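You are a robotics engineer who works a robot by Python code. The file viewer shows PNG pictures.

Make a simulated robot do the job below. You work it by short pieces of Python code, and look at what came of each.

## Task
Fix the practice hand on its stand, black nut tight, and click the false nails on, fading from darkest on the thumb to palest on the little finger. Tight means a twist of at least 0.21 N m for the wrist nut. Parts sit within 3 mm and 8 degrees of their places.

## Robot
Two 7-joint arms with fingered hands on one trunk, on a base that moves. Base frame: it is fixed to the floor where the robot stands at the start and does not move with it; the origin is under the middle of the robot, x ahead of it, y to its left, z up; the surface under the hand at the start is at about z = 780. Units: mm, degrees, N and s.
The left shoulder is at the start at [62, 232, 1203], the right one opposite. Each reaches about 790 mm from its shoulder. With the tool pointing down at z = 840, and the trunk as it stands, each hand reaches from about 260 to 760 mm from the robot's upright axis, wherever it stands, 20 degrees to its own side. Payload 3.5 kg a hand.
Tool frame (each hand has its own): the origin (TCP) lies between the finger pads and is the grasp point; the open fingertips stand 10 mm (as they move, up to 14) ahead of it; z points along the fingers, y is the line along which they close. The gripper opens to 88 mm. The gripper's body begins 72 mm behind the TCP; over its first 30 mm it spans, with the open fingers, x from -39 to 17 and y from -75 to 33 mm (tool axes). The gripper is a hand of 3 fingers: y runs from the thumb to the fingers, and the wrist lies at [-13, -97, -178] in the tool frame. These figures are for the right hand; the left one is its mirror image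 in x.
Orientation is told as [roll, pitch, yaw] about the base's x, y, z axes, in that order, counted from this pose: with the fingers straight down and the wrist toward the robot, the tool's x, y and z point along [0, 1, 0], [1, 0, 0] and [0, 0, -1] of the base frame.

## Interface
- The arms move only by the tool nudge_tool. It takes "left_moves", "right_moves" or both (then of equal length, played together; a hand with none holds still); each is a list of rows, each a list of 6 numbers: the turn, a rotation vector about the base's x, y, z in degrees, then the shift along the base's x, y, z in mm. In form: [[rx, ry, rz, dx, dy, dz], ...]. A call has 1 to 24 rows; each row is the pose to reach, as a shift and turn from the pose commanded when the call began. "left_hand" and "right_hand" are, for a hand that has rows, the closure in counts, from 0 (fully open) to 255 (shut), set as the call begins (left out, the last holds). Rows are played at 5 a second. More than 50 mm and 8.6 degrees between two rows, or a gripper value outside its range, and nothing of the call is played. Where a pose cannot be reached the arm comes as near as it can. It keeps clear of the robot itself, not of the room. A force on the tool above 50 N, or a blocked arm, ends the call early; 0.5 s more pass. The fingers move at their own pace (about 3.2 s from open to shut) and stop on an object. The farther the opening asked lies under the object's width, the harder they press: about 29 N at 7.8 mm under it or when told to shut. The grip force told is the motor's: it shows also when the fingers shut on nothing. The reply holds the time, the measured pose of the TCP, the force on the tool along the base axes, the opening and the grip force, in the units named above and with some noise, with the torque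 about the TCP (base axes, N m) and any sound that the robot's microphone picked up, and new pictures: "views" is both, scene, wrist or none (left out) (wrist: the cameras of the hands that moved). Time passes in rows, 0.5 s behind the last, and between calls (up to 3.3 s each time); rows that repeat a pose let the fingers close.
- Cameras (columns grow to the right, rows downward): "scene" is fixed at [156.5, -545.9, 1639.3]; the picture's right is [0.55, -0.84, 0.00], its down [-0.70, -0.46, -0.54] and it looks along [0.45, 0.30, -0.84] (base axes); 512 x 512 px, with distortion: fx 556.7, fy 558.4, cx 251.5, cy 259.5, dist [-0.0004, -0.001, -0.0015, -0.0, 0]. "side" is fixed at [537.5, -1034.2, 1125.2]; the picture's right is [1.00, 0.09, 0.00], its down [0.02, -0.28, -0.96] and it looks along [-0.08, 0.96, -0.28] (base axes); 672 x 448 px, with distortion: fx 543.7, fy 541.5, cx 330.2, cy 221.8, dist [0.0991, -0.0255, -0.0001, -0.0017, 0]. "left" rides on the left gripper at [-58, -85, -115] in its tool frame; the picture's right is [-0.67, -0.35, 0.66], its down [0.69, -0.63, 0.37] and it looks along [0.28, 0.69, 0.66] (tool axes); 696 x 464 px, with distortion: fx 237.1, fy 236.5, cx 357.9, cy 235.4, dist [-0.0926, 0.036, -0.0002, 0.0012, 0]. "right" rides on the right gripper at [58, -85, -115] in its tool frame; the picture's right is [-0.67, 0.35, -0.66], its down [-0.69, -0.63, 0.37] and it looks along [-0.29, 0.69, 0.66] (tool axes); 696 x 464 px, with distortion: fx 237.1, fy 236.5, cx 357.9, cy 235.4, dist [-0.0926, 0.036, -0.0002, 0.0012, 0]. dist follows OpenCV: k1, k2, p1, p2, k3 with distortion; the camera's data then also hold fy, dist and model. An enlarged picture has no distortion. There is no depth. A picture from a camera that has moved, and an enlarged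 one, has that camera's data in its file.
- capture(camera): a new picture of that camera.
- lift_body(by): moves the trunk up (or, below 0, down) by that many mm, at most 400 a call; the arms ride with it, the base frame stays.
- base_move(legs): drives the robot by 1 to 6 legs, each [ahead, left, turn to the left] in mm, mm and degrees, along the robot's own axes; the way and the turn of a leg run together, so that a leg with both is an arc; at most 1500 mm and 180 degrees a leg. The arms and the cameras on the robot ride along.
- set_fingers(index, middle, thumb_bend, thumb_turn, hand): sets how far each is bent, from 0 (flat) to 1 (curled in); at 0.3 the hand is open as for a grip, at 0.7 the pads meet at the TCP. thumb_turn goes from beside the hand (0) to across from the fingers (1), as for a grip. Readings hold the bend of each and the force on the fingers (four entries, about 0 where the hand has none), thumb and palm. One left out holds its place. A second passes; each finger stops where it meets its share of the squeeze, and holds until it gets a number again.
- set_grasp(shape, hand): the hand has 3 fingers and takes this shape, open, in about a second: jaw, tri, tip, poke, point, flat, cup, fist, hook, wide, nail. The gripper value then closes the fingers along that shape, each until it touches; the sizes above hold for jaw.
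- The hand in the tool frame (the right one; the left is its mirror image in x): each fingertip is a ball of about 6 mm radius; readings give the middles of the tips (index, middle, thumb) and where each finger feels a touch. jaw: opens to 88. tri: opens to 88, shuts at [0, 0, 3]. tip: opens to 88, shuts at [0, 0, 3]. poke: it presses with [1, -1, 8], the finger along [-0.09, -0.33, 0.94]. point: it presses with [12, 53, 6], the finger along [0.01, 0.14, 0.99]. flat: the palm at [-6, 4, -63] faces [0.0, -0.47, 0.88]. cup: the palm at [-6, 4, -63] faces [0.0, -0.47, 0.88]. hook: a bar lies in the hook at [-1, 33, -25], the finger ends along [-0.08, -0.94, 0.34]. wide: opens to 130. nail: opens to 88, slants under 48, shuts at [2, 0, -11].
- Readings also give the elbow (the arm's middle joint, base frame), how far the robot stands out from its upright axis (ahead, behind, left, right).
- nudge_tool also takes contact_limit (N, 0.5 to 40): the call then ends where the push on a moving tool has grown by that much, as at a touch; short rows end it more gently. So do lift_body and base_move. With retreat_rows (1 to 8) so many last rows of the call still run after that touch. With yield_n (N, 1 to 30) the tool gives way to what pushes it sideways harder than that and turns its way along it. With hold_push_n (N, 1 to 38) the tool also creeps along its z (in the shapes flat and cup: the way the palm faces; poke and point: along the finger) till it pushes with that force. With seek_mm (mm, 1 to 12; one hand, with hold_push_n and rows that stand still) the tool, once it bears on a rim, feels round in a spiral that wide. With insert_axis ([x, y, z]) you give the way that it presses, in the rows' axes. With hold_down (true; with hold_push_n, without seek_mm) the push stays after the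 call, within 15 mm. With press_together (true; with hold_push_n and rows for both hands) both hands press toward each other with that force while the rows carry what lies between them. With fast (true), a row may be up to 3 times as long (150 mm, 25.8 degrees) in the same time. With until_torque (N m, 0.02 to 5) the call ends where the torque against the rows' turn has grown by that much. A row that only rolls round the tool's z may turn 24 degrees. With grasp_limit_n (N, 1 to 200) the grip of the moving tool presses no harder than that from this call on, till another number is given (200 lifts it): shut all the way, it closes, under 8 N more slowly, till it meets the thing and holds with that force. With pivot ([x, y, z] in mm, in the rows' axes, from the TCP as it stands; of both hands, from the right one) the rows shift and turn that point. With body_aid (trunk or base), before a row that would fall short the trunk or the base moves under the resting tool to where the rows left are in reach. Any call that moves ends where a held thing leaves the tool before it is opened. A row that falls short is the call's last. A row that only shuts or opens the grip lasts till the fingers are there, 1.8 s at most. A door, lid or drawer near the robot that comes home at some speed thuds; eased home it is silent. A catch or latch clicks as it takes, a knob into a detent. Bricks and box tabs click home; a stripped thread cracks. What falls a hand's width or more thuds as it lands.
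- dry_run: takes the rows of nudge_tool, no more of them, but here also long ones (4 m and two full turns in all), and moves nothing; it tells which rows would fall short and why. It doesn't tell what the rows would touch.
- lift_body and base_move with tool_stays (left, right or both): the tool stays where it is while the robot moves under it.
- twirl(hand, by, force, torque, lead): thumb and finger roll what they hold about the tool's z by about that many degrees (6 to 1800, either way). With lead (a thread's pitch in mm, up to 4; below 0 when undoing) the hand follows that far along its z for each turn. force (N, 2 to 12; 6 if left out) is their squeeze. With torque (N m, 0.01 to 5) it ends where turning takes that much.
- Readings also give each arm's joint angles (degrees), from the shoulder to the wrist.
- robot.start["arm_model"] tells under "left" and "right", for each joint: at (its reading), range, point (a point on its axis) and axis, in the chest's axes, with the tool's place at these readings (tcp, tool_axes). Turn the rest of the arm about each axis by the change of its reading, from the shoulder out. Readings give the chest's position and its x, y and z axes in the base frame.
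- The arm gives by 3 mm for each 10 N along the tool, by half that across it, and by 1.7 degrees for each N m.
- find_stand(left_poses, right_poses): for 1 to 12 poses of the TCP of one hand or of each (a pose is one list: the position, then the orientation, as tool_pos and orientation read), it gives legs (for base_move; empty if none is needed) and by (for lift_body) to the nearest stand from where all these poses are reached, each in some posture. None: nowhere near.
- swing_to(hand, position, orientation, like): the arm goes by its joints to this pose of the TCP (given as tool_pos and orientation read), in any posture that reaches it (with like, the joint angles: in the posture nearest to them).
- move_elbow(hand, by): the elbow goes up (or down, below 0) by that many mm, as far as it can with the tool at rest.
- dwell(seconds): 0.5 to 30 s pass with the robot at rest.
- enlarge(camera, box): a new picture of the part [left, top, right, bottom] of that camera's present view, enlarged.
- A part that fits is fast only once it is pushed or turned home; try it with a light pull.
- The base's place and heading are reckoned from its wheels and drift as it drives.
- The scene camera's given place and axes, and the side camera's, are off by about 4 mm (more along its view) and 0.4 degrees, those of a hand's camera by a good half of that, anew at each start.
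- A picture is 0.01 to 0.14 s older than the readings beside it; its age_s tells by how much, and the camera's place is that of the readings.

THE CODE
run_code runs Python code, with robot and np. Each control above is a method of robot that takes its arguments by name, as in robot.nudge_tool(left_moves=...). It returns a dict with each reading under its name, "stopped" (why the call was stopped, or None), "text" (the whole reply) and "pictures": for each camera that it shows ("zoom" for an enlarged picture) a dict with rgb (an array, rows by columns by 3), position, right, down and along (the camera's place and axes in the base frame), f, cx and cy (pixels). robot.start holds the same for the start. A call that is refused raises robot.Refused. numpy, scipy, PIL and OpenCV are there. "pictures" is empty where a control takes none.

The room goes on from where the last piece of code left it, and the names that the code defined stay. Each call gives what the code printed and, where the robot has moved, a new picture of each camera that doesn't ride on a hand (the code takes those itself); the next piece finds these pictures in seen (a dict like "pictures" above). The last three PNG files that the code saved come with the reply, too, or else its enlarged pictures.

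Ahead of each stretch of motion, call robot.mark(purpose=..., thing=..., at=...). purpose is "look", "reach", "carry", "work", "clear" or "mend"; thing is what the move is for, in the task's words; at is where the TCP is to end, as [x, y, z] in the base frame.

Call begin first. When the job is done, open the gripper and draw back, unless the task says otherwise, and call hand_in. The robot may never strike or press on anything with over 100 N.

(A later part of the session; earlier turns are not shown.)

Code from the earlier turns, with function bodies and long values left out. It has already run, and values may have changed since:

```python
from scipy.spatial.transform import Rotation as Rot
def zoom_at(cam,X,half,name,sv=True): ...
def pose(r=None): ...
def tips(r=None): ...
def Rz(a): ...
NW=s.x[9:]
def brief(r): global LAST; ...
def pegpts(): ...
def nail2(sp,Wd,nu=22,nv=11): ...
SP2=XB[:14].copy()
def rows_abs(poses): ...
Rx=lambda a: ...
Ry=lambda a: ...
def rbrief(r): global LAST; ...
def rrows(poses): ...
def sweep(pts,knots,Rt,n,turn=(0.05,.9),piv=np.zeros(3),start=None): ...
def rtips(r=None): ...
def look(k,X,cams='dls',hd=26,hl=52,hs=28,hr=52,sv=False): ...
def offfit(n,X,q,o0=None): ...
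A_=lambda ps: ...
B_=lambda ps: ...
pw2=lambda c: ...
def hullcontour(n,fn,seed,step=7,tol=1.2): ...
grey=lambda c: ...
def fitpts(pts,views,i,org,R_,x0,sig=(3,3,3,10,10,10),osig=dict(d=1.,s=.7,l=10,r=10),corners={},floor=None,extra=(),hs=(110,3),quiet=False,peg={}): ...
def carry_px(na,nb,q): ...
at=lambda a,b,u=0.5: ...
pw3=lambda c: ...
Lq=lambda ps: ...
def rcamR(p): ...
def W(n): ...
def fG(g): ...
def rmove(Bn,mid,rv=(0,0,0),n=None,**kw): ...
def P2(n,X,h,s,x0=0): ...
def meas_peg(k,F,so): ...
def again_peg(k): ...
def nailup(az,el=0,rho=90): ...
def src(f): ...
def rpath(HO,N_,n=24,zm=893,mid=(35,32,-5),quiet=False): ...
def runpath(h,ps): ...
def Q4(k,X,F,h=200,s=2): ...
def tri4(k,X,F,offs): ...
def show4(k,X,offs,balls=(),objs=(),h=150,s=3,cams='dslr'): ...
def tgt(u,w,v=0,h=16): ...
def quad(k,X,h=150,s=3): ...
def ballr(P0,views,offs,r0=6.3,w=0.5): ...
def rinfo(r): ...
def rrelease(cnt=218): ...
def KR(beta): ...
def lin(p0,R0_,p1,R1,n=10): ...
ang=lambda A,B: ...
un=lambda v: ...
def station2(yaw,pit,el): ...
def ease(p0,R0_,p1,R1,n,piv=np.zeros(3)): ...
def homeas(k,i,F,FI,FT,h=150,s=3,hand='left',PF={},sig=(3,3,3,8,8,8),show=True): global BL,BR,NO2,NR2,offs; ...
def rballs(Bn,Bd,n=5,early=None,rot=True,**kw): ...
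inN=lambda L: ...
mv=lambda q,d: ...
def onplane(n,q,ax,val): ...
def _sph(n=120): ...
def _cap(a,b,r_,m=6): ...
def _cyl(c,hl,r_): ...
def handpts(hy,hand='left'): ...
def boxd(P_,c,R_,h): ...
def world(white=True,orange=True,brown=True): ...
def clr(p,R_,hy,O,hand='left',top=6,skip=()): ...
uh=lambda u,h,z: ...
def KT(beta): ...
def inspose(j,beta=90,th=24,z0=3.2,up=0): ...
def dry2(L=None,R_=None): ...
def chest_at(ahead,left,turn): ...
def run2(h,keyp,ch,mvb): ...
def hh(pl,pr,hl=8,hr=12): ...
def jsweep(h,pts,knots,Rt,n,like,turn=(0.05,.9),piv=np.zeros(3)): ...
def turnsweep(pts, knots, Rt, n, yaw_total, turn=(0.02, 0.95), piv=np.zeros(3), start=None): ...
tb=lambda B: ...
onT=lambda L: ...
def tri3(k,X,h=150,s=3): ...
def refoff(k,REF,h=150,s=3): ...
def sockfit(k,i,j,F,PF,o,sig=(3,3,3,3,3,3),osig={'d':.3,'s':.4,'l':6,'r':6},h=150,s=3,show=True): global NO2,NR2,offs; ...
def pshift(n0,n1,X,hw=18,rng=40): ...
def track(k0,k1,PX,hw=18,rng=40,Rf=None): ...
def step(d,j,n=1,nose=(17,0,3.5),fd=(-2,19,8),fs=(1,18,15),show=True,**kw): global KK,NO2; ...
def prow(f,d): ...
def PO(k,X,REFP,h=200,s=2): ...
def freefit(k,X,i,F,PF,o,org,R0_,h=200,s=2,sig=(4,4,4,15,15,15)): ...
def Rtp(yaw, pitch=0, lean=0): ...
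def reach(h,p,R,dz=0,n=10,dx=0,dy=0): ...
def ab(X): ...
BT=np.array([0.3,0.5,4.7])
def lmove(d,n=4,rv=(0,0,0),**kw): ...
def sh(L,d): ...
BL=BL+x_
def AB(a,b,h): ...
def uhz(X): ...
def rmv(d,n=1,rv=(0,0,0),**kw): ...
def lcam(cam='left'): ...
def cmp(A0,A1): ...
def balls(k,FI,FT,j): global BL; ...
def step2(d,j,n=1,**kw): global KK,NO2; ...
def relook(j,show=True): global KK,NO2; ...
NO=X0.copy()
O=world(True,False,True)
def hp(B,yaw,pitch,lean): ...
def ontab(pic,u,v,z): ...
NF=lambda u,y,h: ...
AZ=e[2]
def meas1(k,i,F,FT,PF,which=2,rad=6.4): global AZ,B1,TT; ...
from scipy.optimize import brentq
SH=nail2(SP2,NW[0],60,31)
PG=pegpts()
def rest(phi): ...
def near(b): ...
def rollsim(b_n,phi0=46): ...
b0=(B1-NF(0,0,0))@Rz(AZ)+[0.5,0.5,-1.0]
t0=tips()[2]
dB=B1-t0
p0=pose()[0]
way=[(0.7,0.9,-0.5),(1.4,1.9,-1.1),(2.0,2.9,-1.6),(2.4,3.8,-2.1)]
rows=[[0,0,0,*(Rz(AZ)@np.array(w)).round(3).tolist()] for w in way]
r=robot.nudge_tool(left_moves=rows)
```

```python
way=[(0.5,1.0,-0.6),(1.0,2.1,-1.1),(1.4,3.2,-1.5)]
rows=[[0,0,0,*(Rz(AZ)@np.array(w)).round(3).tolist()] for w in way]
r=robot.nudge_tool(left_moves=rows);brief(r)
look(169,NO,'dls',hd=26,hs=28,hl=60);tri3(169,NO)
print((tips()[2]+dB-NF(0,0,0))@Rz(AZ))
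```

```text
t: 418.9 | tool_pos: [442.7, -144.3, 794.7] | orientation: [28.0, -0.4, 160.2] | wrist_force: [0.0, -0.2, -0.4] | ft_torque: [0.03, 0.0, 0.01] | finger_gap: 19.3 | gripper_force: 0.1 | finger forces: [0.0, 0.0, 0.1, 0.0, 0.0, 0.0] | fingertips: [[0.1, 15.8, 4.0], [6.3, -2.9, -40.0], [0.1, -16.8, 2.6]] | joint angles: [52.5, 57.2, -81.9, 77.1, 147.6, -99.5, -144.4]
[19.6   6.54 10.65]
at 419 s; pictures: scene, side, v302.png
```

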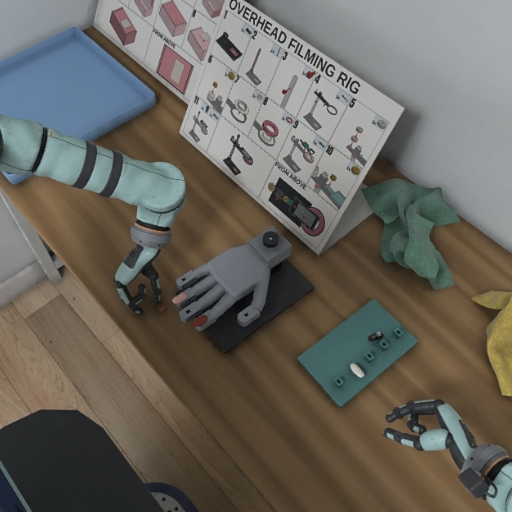

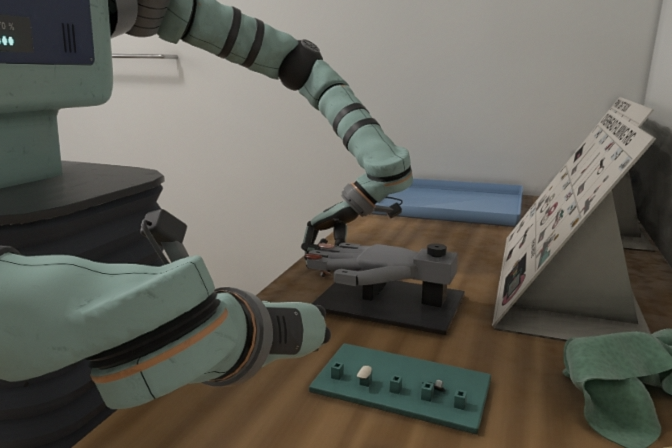

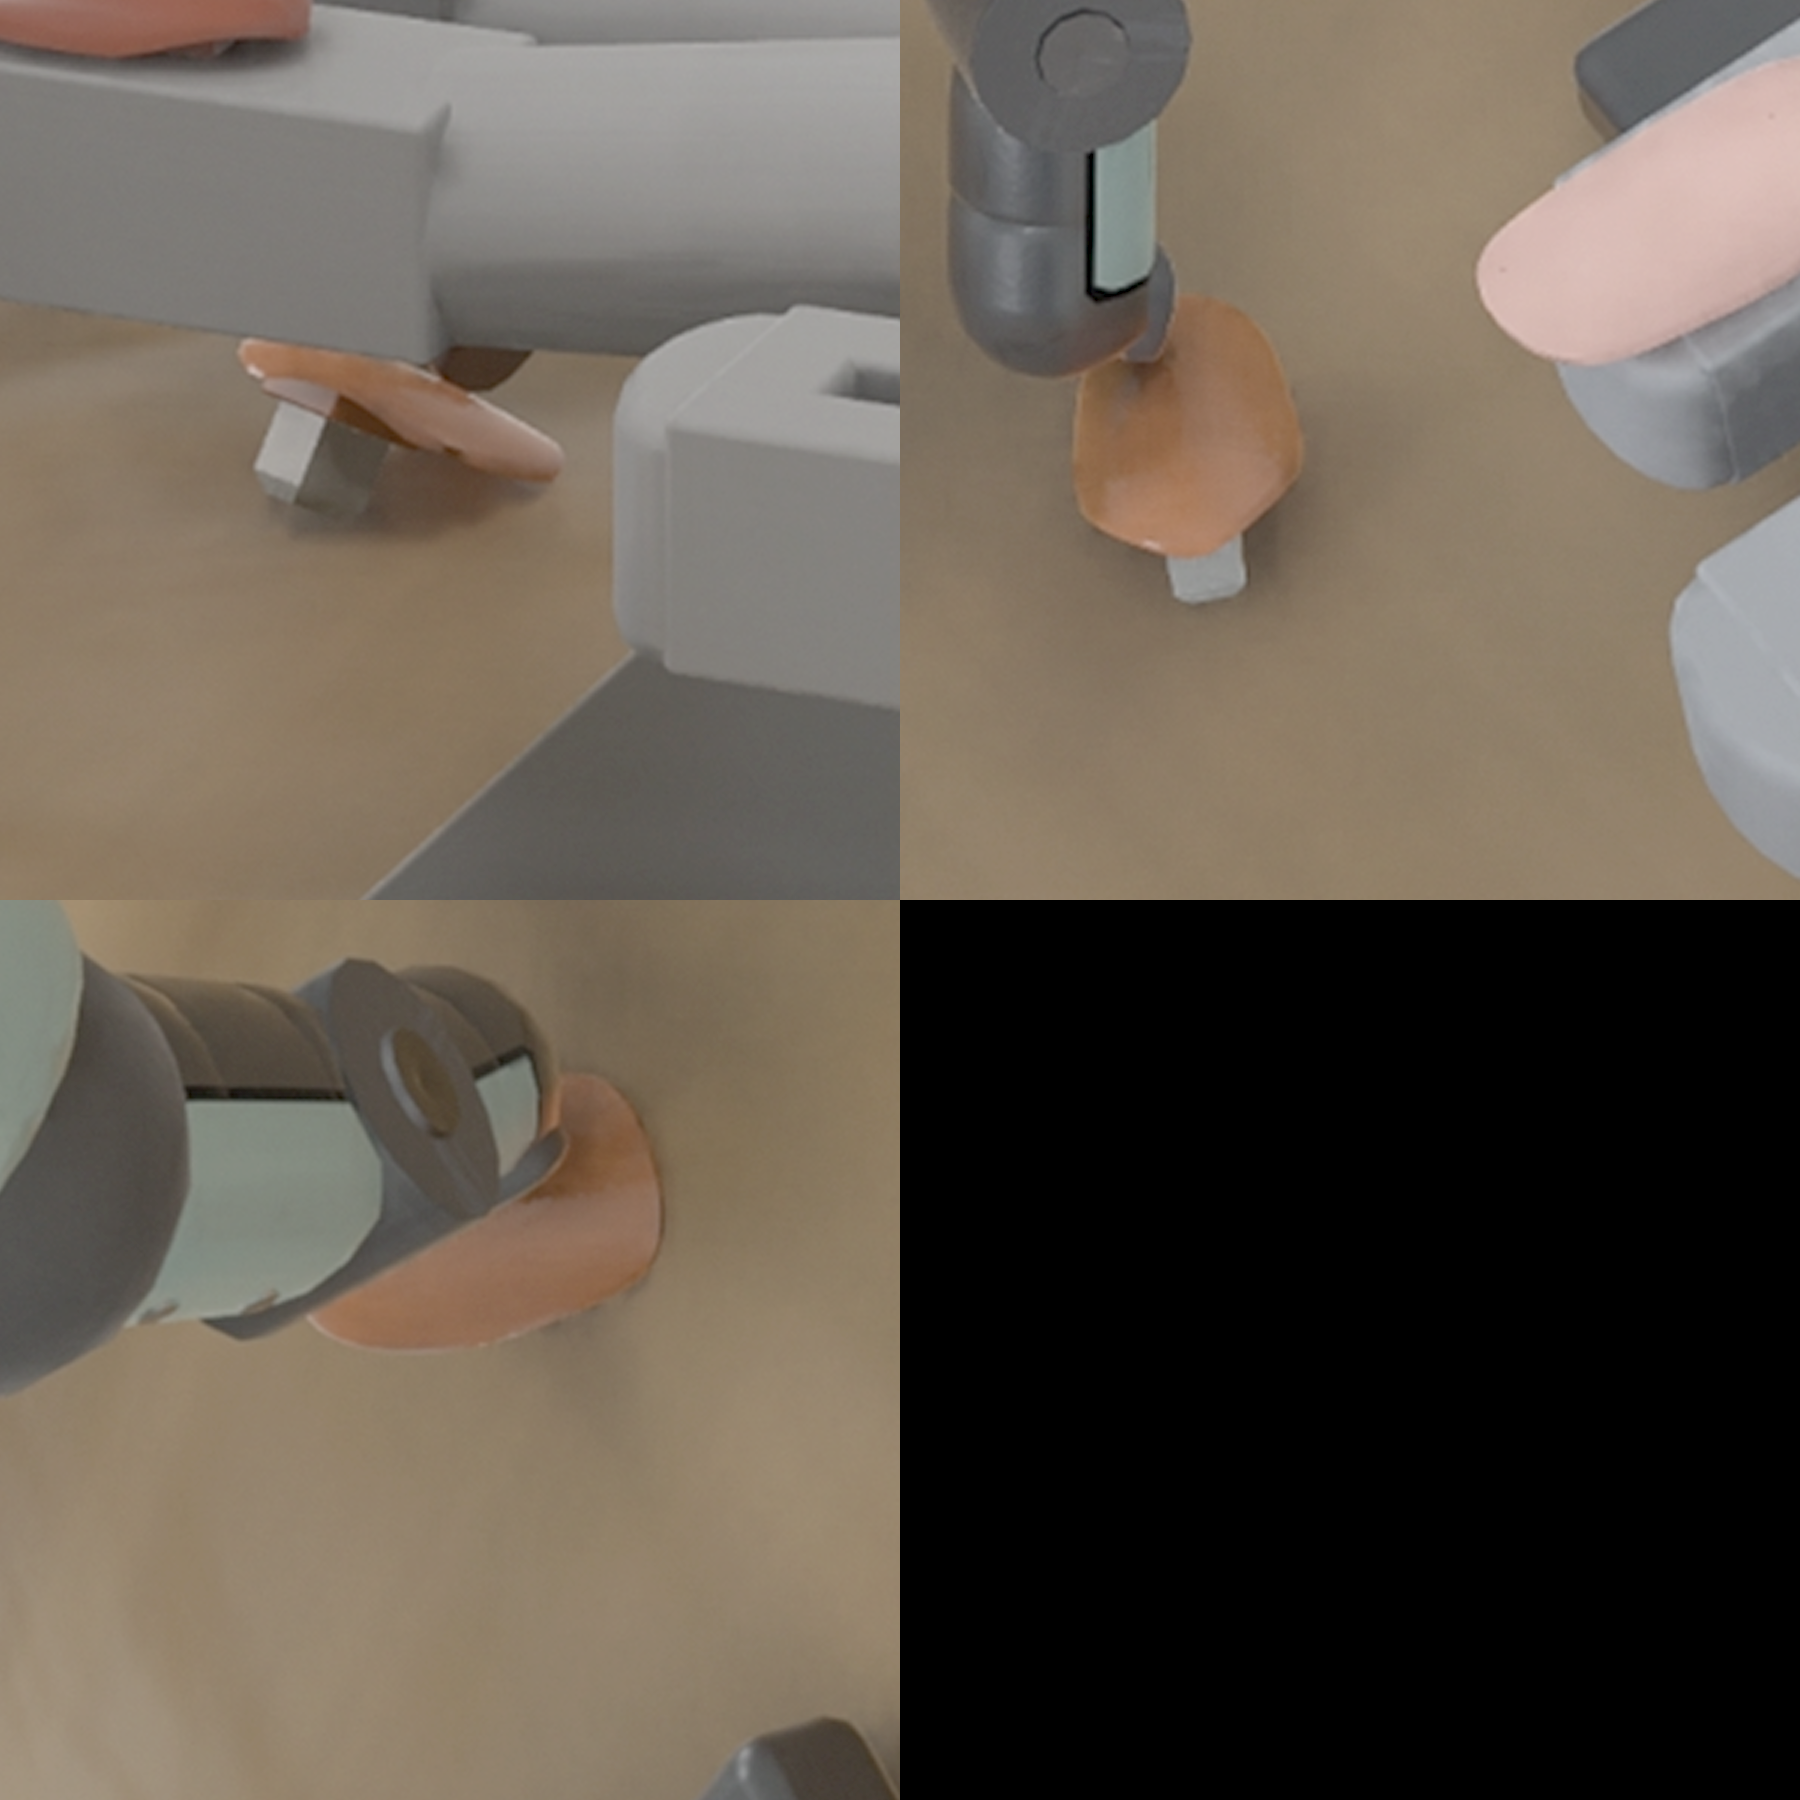

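```python
NO2=NF(2.9,4.4,6.3);NR2=Rz(AZ-16)@Ry(29)
F={'d':[(238,350),(250,372),(440,378),(500,410),(550,440),(564,462),(550,482),(500,475),(450,458)],
's':[(1200,295),(1245,312),(1280,360),(1303,440),(1290,485),(1245,530),(1195,557),(1140,548),(1090,522),(1074,470),(1078,390)],
'l':[(585,1073),(620,1090),(650,1145),(662,1205),(650,1265),(600,1303),(510,1338),(410,1353),(340,1340),(312,1322)]}
PF={'d':[(275,412),(254,465),(268,495),(340,518),(368,503),(385,460)],'s':[(1168,565),(1175,597),(1195,603),(1240,592),(1245,570)]}
FT={'s':[(948,275),(958,320),(990,360),(1040,378),(1090,371),(1120,355)],'l':[(425,965),(475,974),(520,1005),(550,1050),(561,1100)]}
meas1(169,0,F,FT,PF)
for ln in(14,20,28,35,40):
    R=Rtp(AZ+90-360,0,-ln);B=NO2+NR2@[.8,0,2.2]
    print(ln,clr(B-R@BT,R,16.5,O,top=3),clr(B-R@BT-R[:,2]*15,R,16.5,O,top=2),[r.split(' el')[0] for r in reach('left',B-R@BT,R,0,1)])
```

```text
nail [ 0.19  0.25  0.08 -0.16 -0.91 -0.27] peg tip [ 0.28  0.23 -5.92] cost 16.8 {'d169_n': [-1.3, 1.6], 's169_n': [0.0, 1.0], 'l169_n': [2.3, 18.1]}
nail in left tool [ 11.09 -14.88  16.07] [ 11.07   0.05 -21.76]
nail in right tool [144.97 145.76 376.3 ] [ 39.92 -71.01  98.41]
(np.float64(6.48), np.float64(0.34))
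[ 451.68 -164.74  783.48] [-0.31 28.09 45.49]
lowest 777.047240986521 777.2357262951253 789.762220068541
ball rel [14.83  6.44 11.34] in nail [10.77  6.38 11.35]
14 [(-5.3, 'thenar', 'f4'), (-2.4, 'tm', 'cap4'), (-2.3, 'thenar', 'cap4')] [(-3.2, 'tm', 'f4'), (-2.1, 't1', 'cap4')] ['q[61, 47, -89, 78, 134, -110, -137] mg30']
20 [(-4.2, 'thenar', 'f4'), (-2.5, 'thenar', 'cap4'), (-1.8, 'tm', 'f4')] [(-1.5, 'tm', 'f4'), (-0.2, 't1', 'f4')] ['q[59, 47, -86, 74, 138, -112, -143] mg26']
28 [(-1.6, 'tnail', 'table'), (-0.8, 'thenar', 'f4'), (-0.7, 'inail', 'table')] [(3.9, 't1', 'f4'), (4.7, 'tm', 'f4')] ['q[56, 46, -82, 68, 143, -117, -150] mg21']
35 [(-1.5, 'tnail', 'table'), (-0.6, 'inail', 'table'), (0.5, 'i0', 'table')] [(8.5, 't1', 'f4'), (10.1, 'tm', 'f4')] ['q[54, 44, -78, 62, 149, -124, -154] mg15']
40 [(-1.4, 'tnail', 'table'), (-0.4, 'inail', 'table'), (0.5, 't0', 'table')] [(10.1, 'tnail', 'table'), (11.0, 'inail', 'table')] ['q[53, 42, -75, 56, 153, -129, -156] mg11']
at 419 s; pictures: v303.png
```

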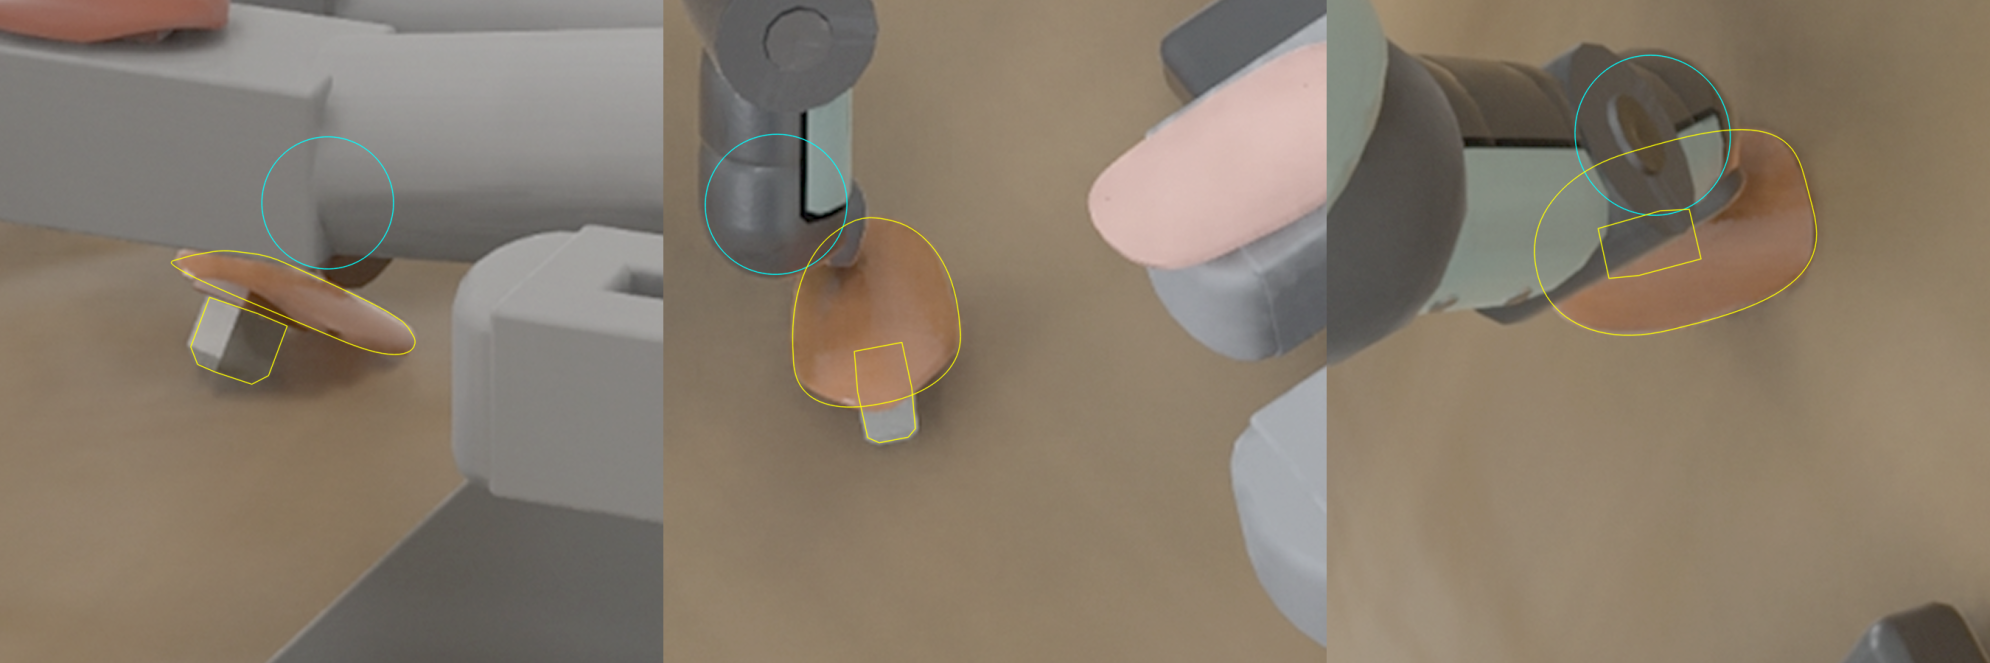

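```python
O['table']=(O['table'][0]*[1,1,0]+[0,0,757.1],O['table'][1],O['table'][2])
Rpk=Rtp(AZ+90-360,0,-35);Bg=NO2+NR2@[1.2,0,2.2];dB=B1-tips()[2];print('dB',dB,dB@pose()[1])
print(clr(Bg-Rpk@BT,Rpk,16.5,O,top=4,skip=('table',)),clr(Bg-Rpk@BT,Rpk,11,O,top=4,skip=('table',)))
p,R=pose();m0=p+R@BT
ps=sweep([m0+[1,0,6],m0*.35+.65*(Bg-dB)+[2,2,15],Bg-dB-Rpk[:,2]*11],[0,.2,.65,1],Rpk,8,turn=(0.15,.9),piv=BT)
Ob=dict(O);Ob['on']=(NO2+NR2@[4.8,0,2.6],NR2,[13.6,6,2.2])
for (p,R) in ps: print((p+R@BT).round(0),clr(p+dB,R,16.5,Ob,top=3))
print(runpath('left',ps));print(max(ang(a[1],b[1]) for a,b in zip([pose()]+ps,ps)));print(dry2(ps))
```

```text
dB [-0.97  2.12  0.21] [-1.37  1.63 -0.96]
[(4.5, 'thenar', 'f4'), (5.4, 'tm', 'f4'), (7.5, 't1', 'f4'), (7.6, 'thenar', 'cap4')] [(4.5, 'thenar', 'f4'), (6.6, 'tm', 'f4'), (7.6, 'thenar', 'cap4'), (8.6, 't1', 'f4')]
[ 442. -146.  791.] [(2.0, 'tnail', 'on'), (2.6, 't0', 'on'), (5.0, 'tnail', 'table')]
[ 443. -146.  794.] [(5.0, 'tnail', 'on'), (5.7, 't0', 'on'), (8.4, 'tnail', 'table')]
[ 445. -147.  797.] [(6.8, 'tnail', 'on'), (7.7, 't0', 'on'), (11.5, 'tnail', 'table')]
[ 449. -152.  800.] [(8.1, 'tnail', 'on'), (8.8, 't0', 'on'), (14.3, 'tnail', 'table')]
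[ 452. -157.  801.] [(9.2, 't0', 'on'), (11.2, 'tnail', 'on'), (12.7, 'tj', 'cap4')]
[ 455. -159.  799.] [(8.8, 't0', 'on'), (9.0, 't1', 'f4'), (10.4, 'tj', 'cap4')]
[ 457. -160.  796.] [(7.5, 't1', 'f4'), (8.2, 't0', 'on'), (8.5, 'tm', 'f4')]
[ 459. -161.  794.] [(6.8, 'i0', 'on'), (8.0, 't0', 'on'), (8.2, 'tnail', 'table')]
err 0 minmg 16 endmg 17 zw 950 q [  49.   43.  -65.   62.  147. -136. -145.] elb [ 388.   -8. 1079.] wr [ 594. -162.  950.]
5.743619949024793
every row is in reach
at 419 s; pictures: scene, side
```

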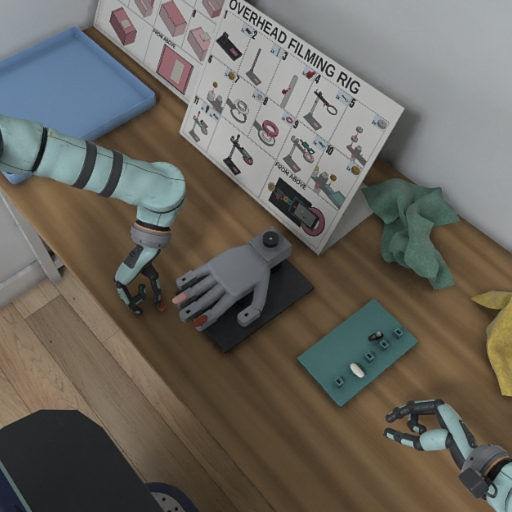

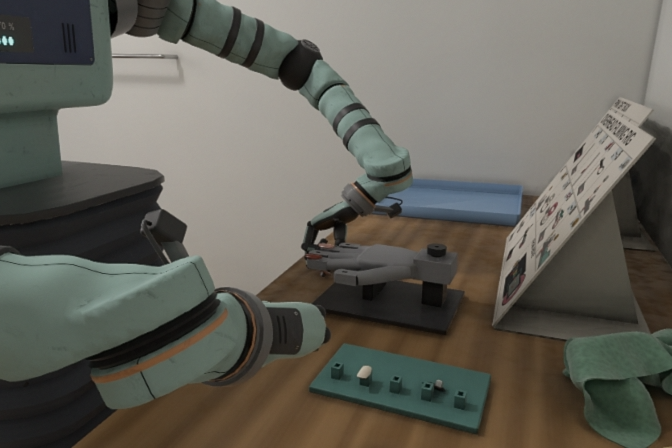

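```python
robot.mark(purpose='reach',thing='orange false nail',at=(Bg-dB-Rpk@BT).round(1).tolist())
r=robot.nudge_tool(left_moves=rows_abs(ps));brief(r)
NO=Bg+[1,1,3]
look(170,NO,'dls',hd=26,hs=28,hl=60);tri3(170,NO)
zoom_at('scene',np.array([490,-175,830.]),50,'cl1');zoom_at('side',np.array([490,-175,830.]),45,'cl2')
```

```text
t: 420.9 | tool_pos: [459.6, -159.0, 799.2] | orientation: [34.9, -0.2, 135.6] | wrist_force: [-0.1, 0.6, -0.3] | ft_torque: [-0.01, -0.01, -0.01] | finger_gap: 19.3 | gripper_force: 0.0 | finger forces: [0.0, 0.0, 0.0, 0.1, 0.0, 0.0] | fingertips: [[0.1, 15.8, 4.0], [6.3, -2.9, -40.0], [0.1, -16.8, 2.6]] | joint angles: [52.7, 45.1, -73.4, 63.3, 149.1, -127.9, -150.0]
at 421 s; pictures: scene, side, v304.png, cl1.png, cl2.png
```

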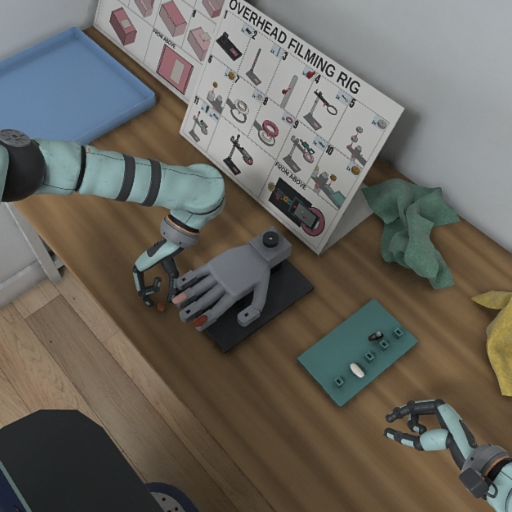

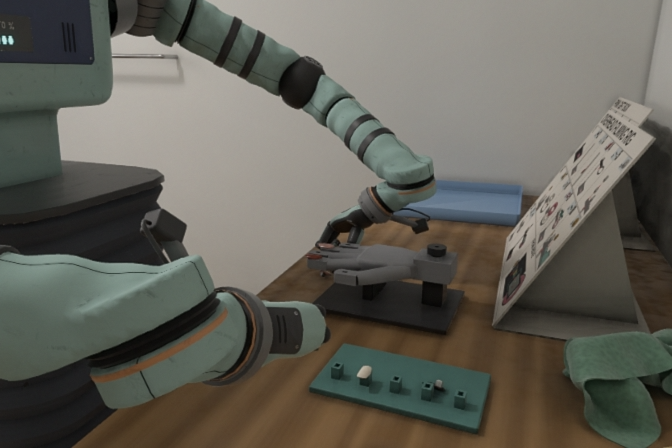

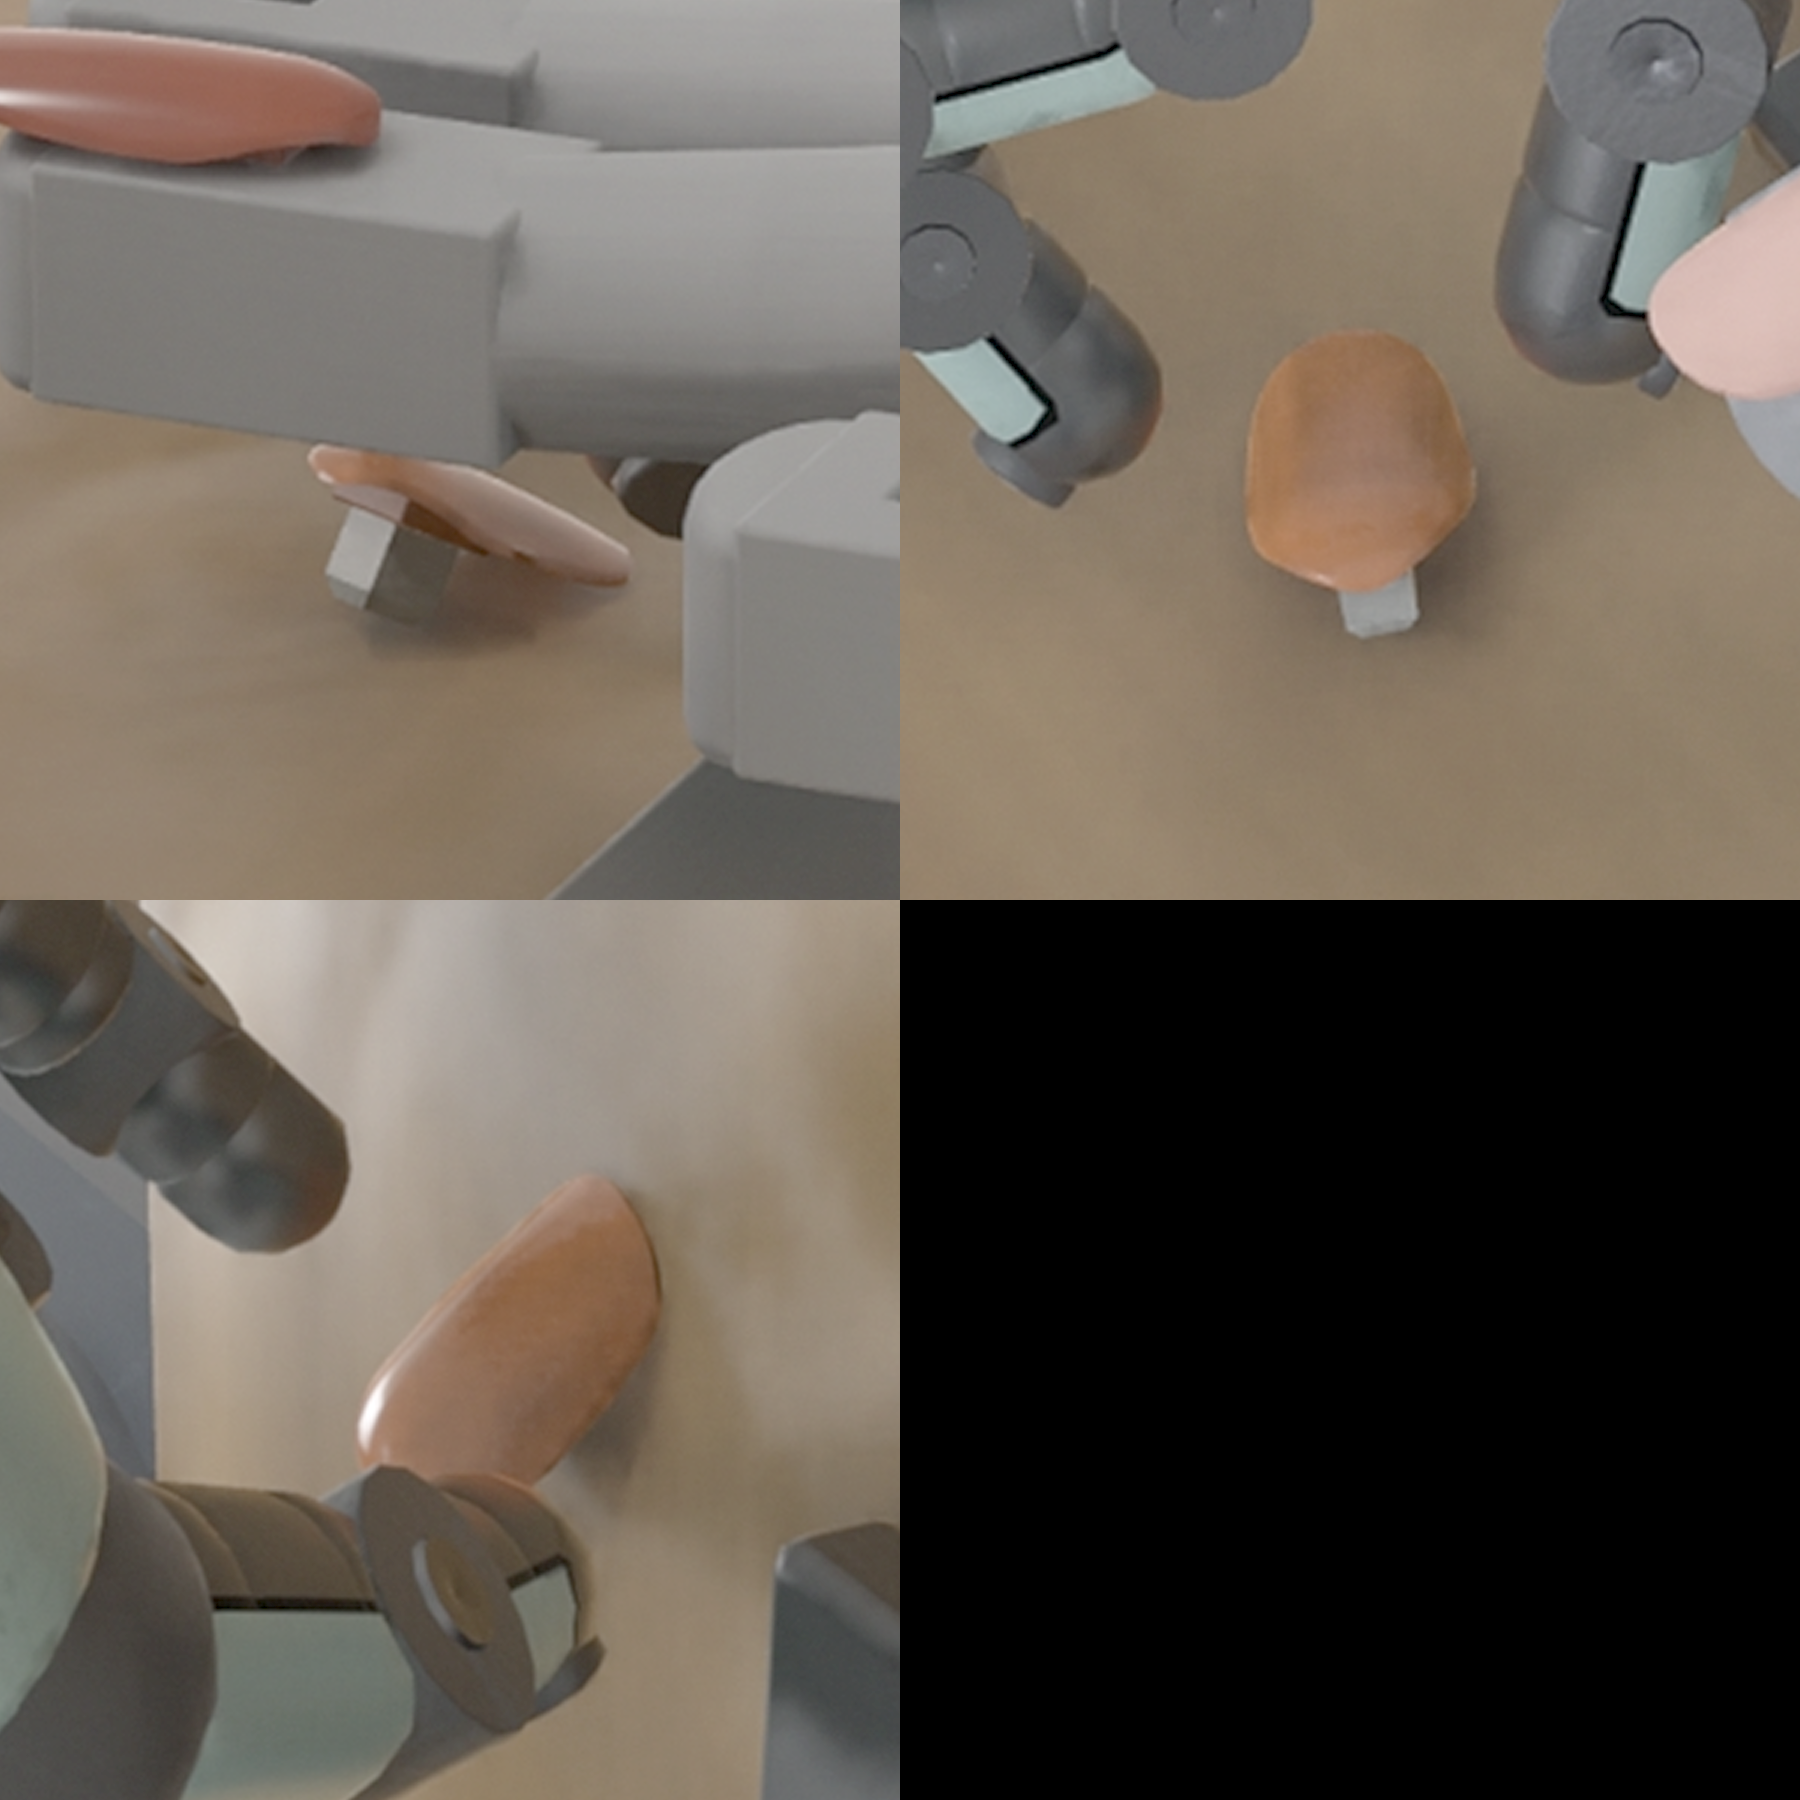

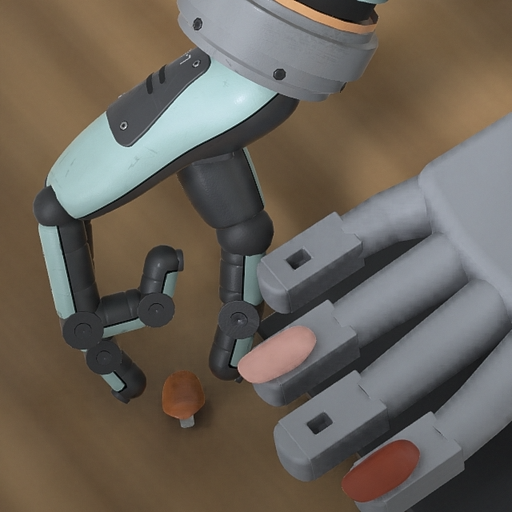

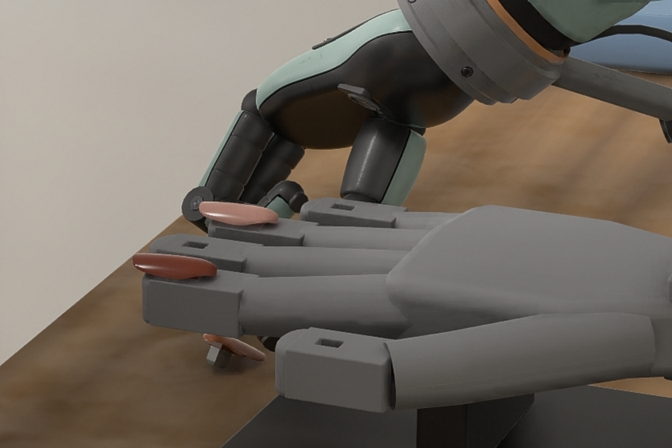

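```python
F={'d':[(308,457),(320,478),(500,478),(570,515),(620,545),(631,567),(618,587),(565,579),(520,563)],
's':[(1370,330),(1415,347),(1450,395),(1475,478),(1462,520),(1417,565),(1367,591),(1312,583),(1262,557),(1246,505),(1250,425),(1275,370),(1320,338)],
'l':[(590,1175),(625,1195),(650,1240),(661,1295),(648,1350),(600,1415),(555,1468),(540,1205),(470,1270),(400,1350),(360,1420),(362,1458)]}
PF={'d':[(345,517),(325,572),(338,600),(410,623),(438,608),(455,565)],'s':[(1340,600),(1347,632),(1367,638),(1412,627),(1418,605)]}
FT={'s':[(1497,275),(1497,315),(1515,350),(1550,374),(1595,383),(1630,380)],'l':[(470,1473),(520,1484),(560,1515),(590,1560),(599,1610)],'d':[(588,462),(600,478),(612,490)]}
FI={'s':[(1135,325),(1158,365),(1161,410),(1145,447),(1110,472),(1080,480)],'l':[(342,1122),(351,1168),(343,1210),(315,1238),(275,1254),(235,1250)]}
homeas(170,0,F,FI,FT,PF=PF,sig=(1,1,1,1,1,2));print(NO2,Rot.from_matrix(NR2).as_euler('xyz',degrees=True))
```

```text
nail [-0.11  0.07  0.04  0.47 -0.43  0.49] peg tip [-0.06  0.12 -5.96] cost 18.1 {'d170_n': [-1.2, 1.8], 's170_n': [-0.0, 0.7], 'l170_n': [-6.6, 13.4]}
(np.float64(5.71), np.float64(0.22)) (np.float64(6.45), np.float64(0.4)) 
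balls in nail [[  2.74  16.14  12.61]
 [  2.4  -17.31  13.64]] 
read [[  0.16  15.25  11.84]
 [  0.11 -17.35  13.27]]
balls in tool [[ -1.95  16.71   5.41]
 [ -1.72 -16.74   4.43]]
nail in left tool [-0.97  0.56 18.27] [ 0.03 -7.4   0.41]
nail in right tool [144.91 145.89 376.41] [ 40.35 -71.21  99.09]
[ 451.58 -164.75  783.57] [ 0.43 27.66 46.05]
at 421 s; pictures: v305.png
```

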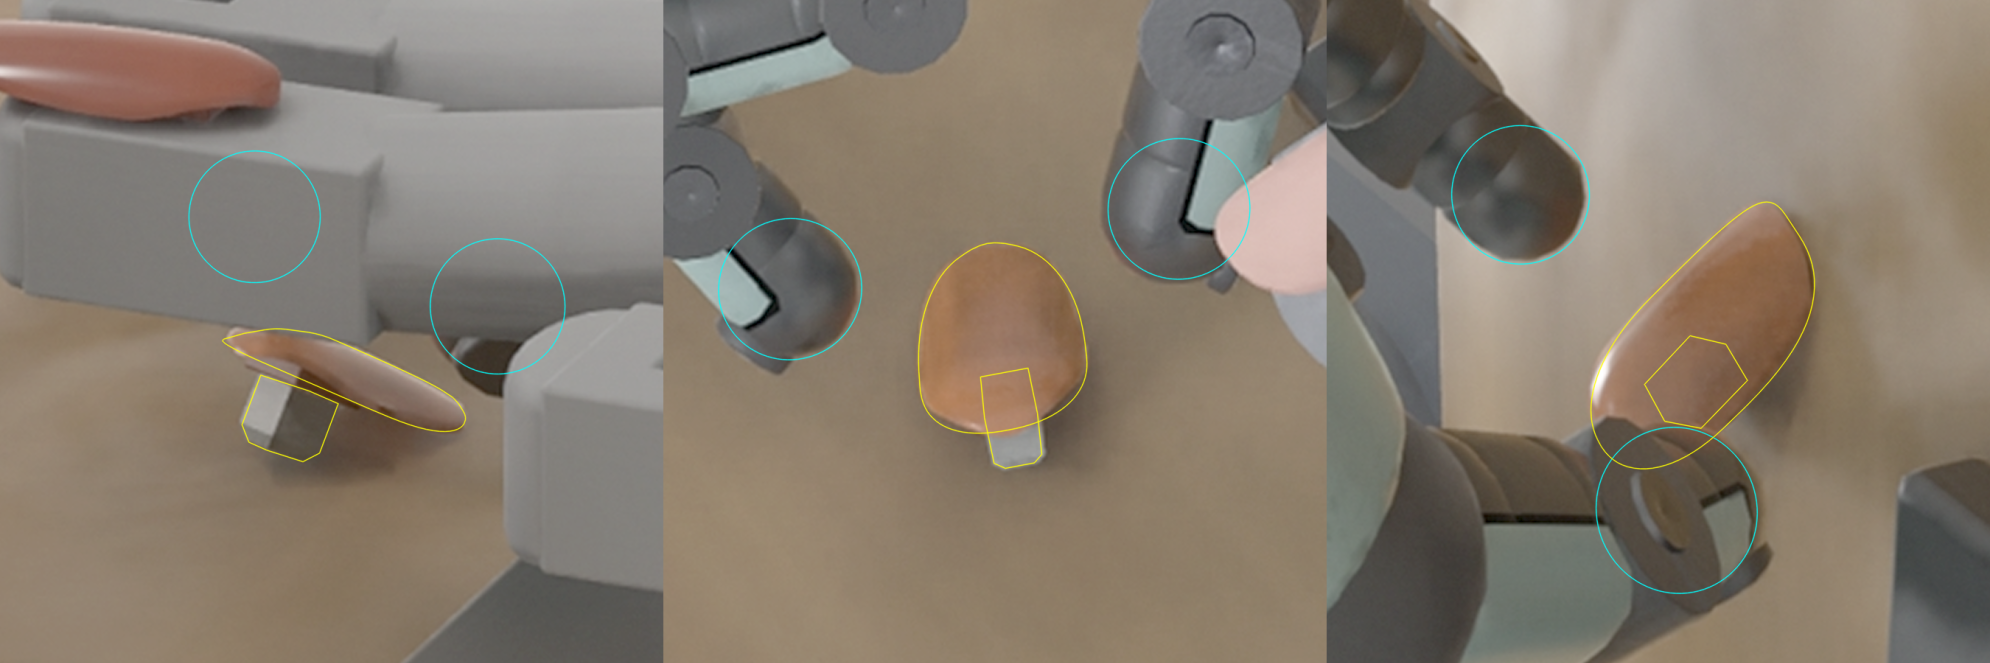

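```python
m=(BL.mean(0)-NO2)@NR2
r=lmove(NR2@(np.array([1.2,-0.3,2.4])-m),4,NR2[:,0]*1.4+NR2[:,2]*0.5)
look(171,NO,'dls',hd=26,hs=28,hl=60);tri3(171,NO)
```

```text
t: 422.1 | tool_pos: [455.2, -163.5, 790.8] | orientation: [34.9, -1.1, 135.7] | wrist_force: [0.1, 0.1, -0.2] | ft_torque: [-0.02, -0.02, -0.01] | finger_gap: 19.3 | gripper_force: 0.0 | finger forces: [0.0, 0.0, 0.0, 0.0, 0.7, 0.1] | fingertips: [[0.1, 15.8, 4.0], [6.3, -2.9, -40.0], [0.1, -16.8, 2.6]] | touch: [-, -, [-3.0, -20.1, 10.4]] | joint angles: [52.4, 43.3, -73.9, 61.4, 148.7, -127.9, -149.9]
at 422 s; pictures: scene, side, v306.png
```

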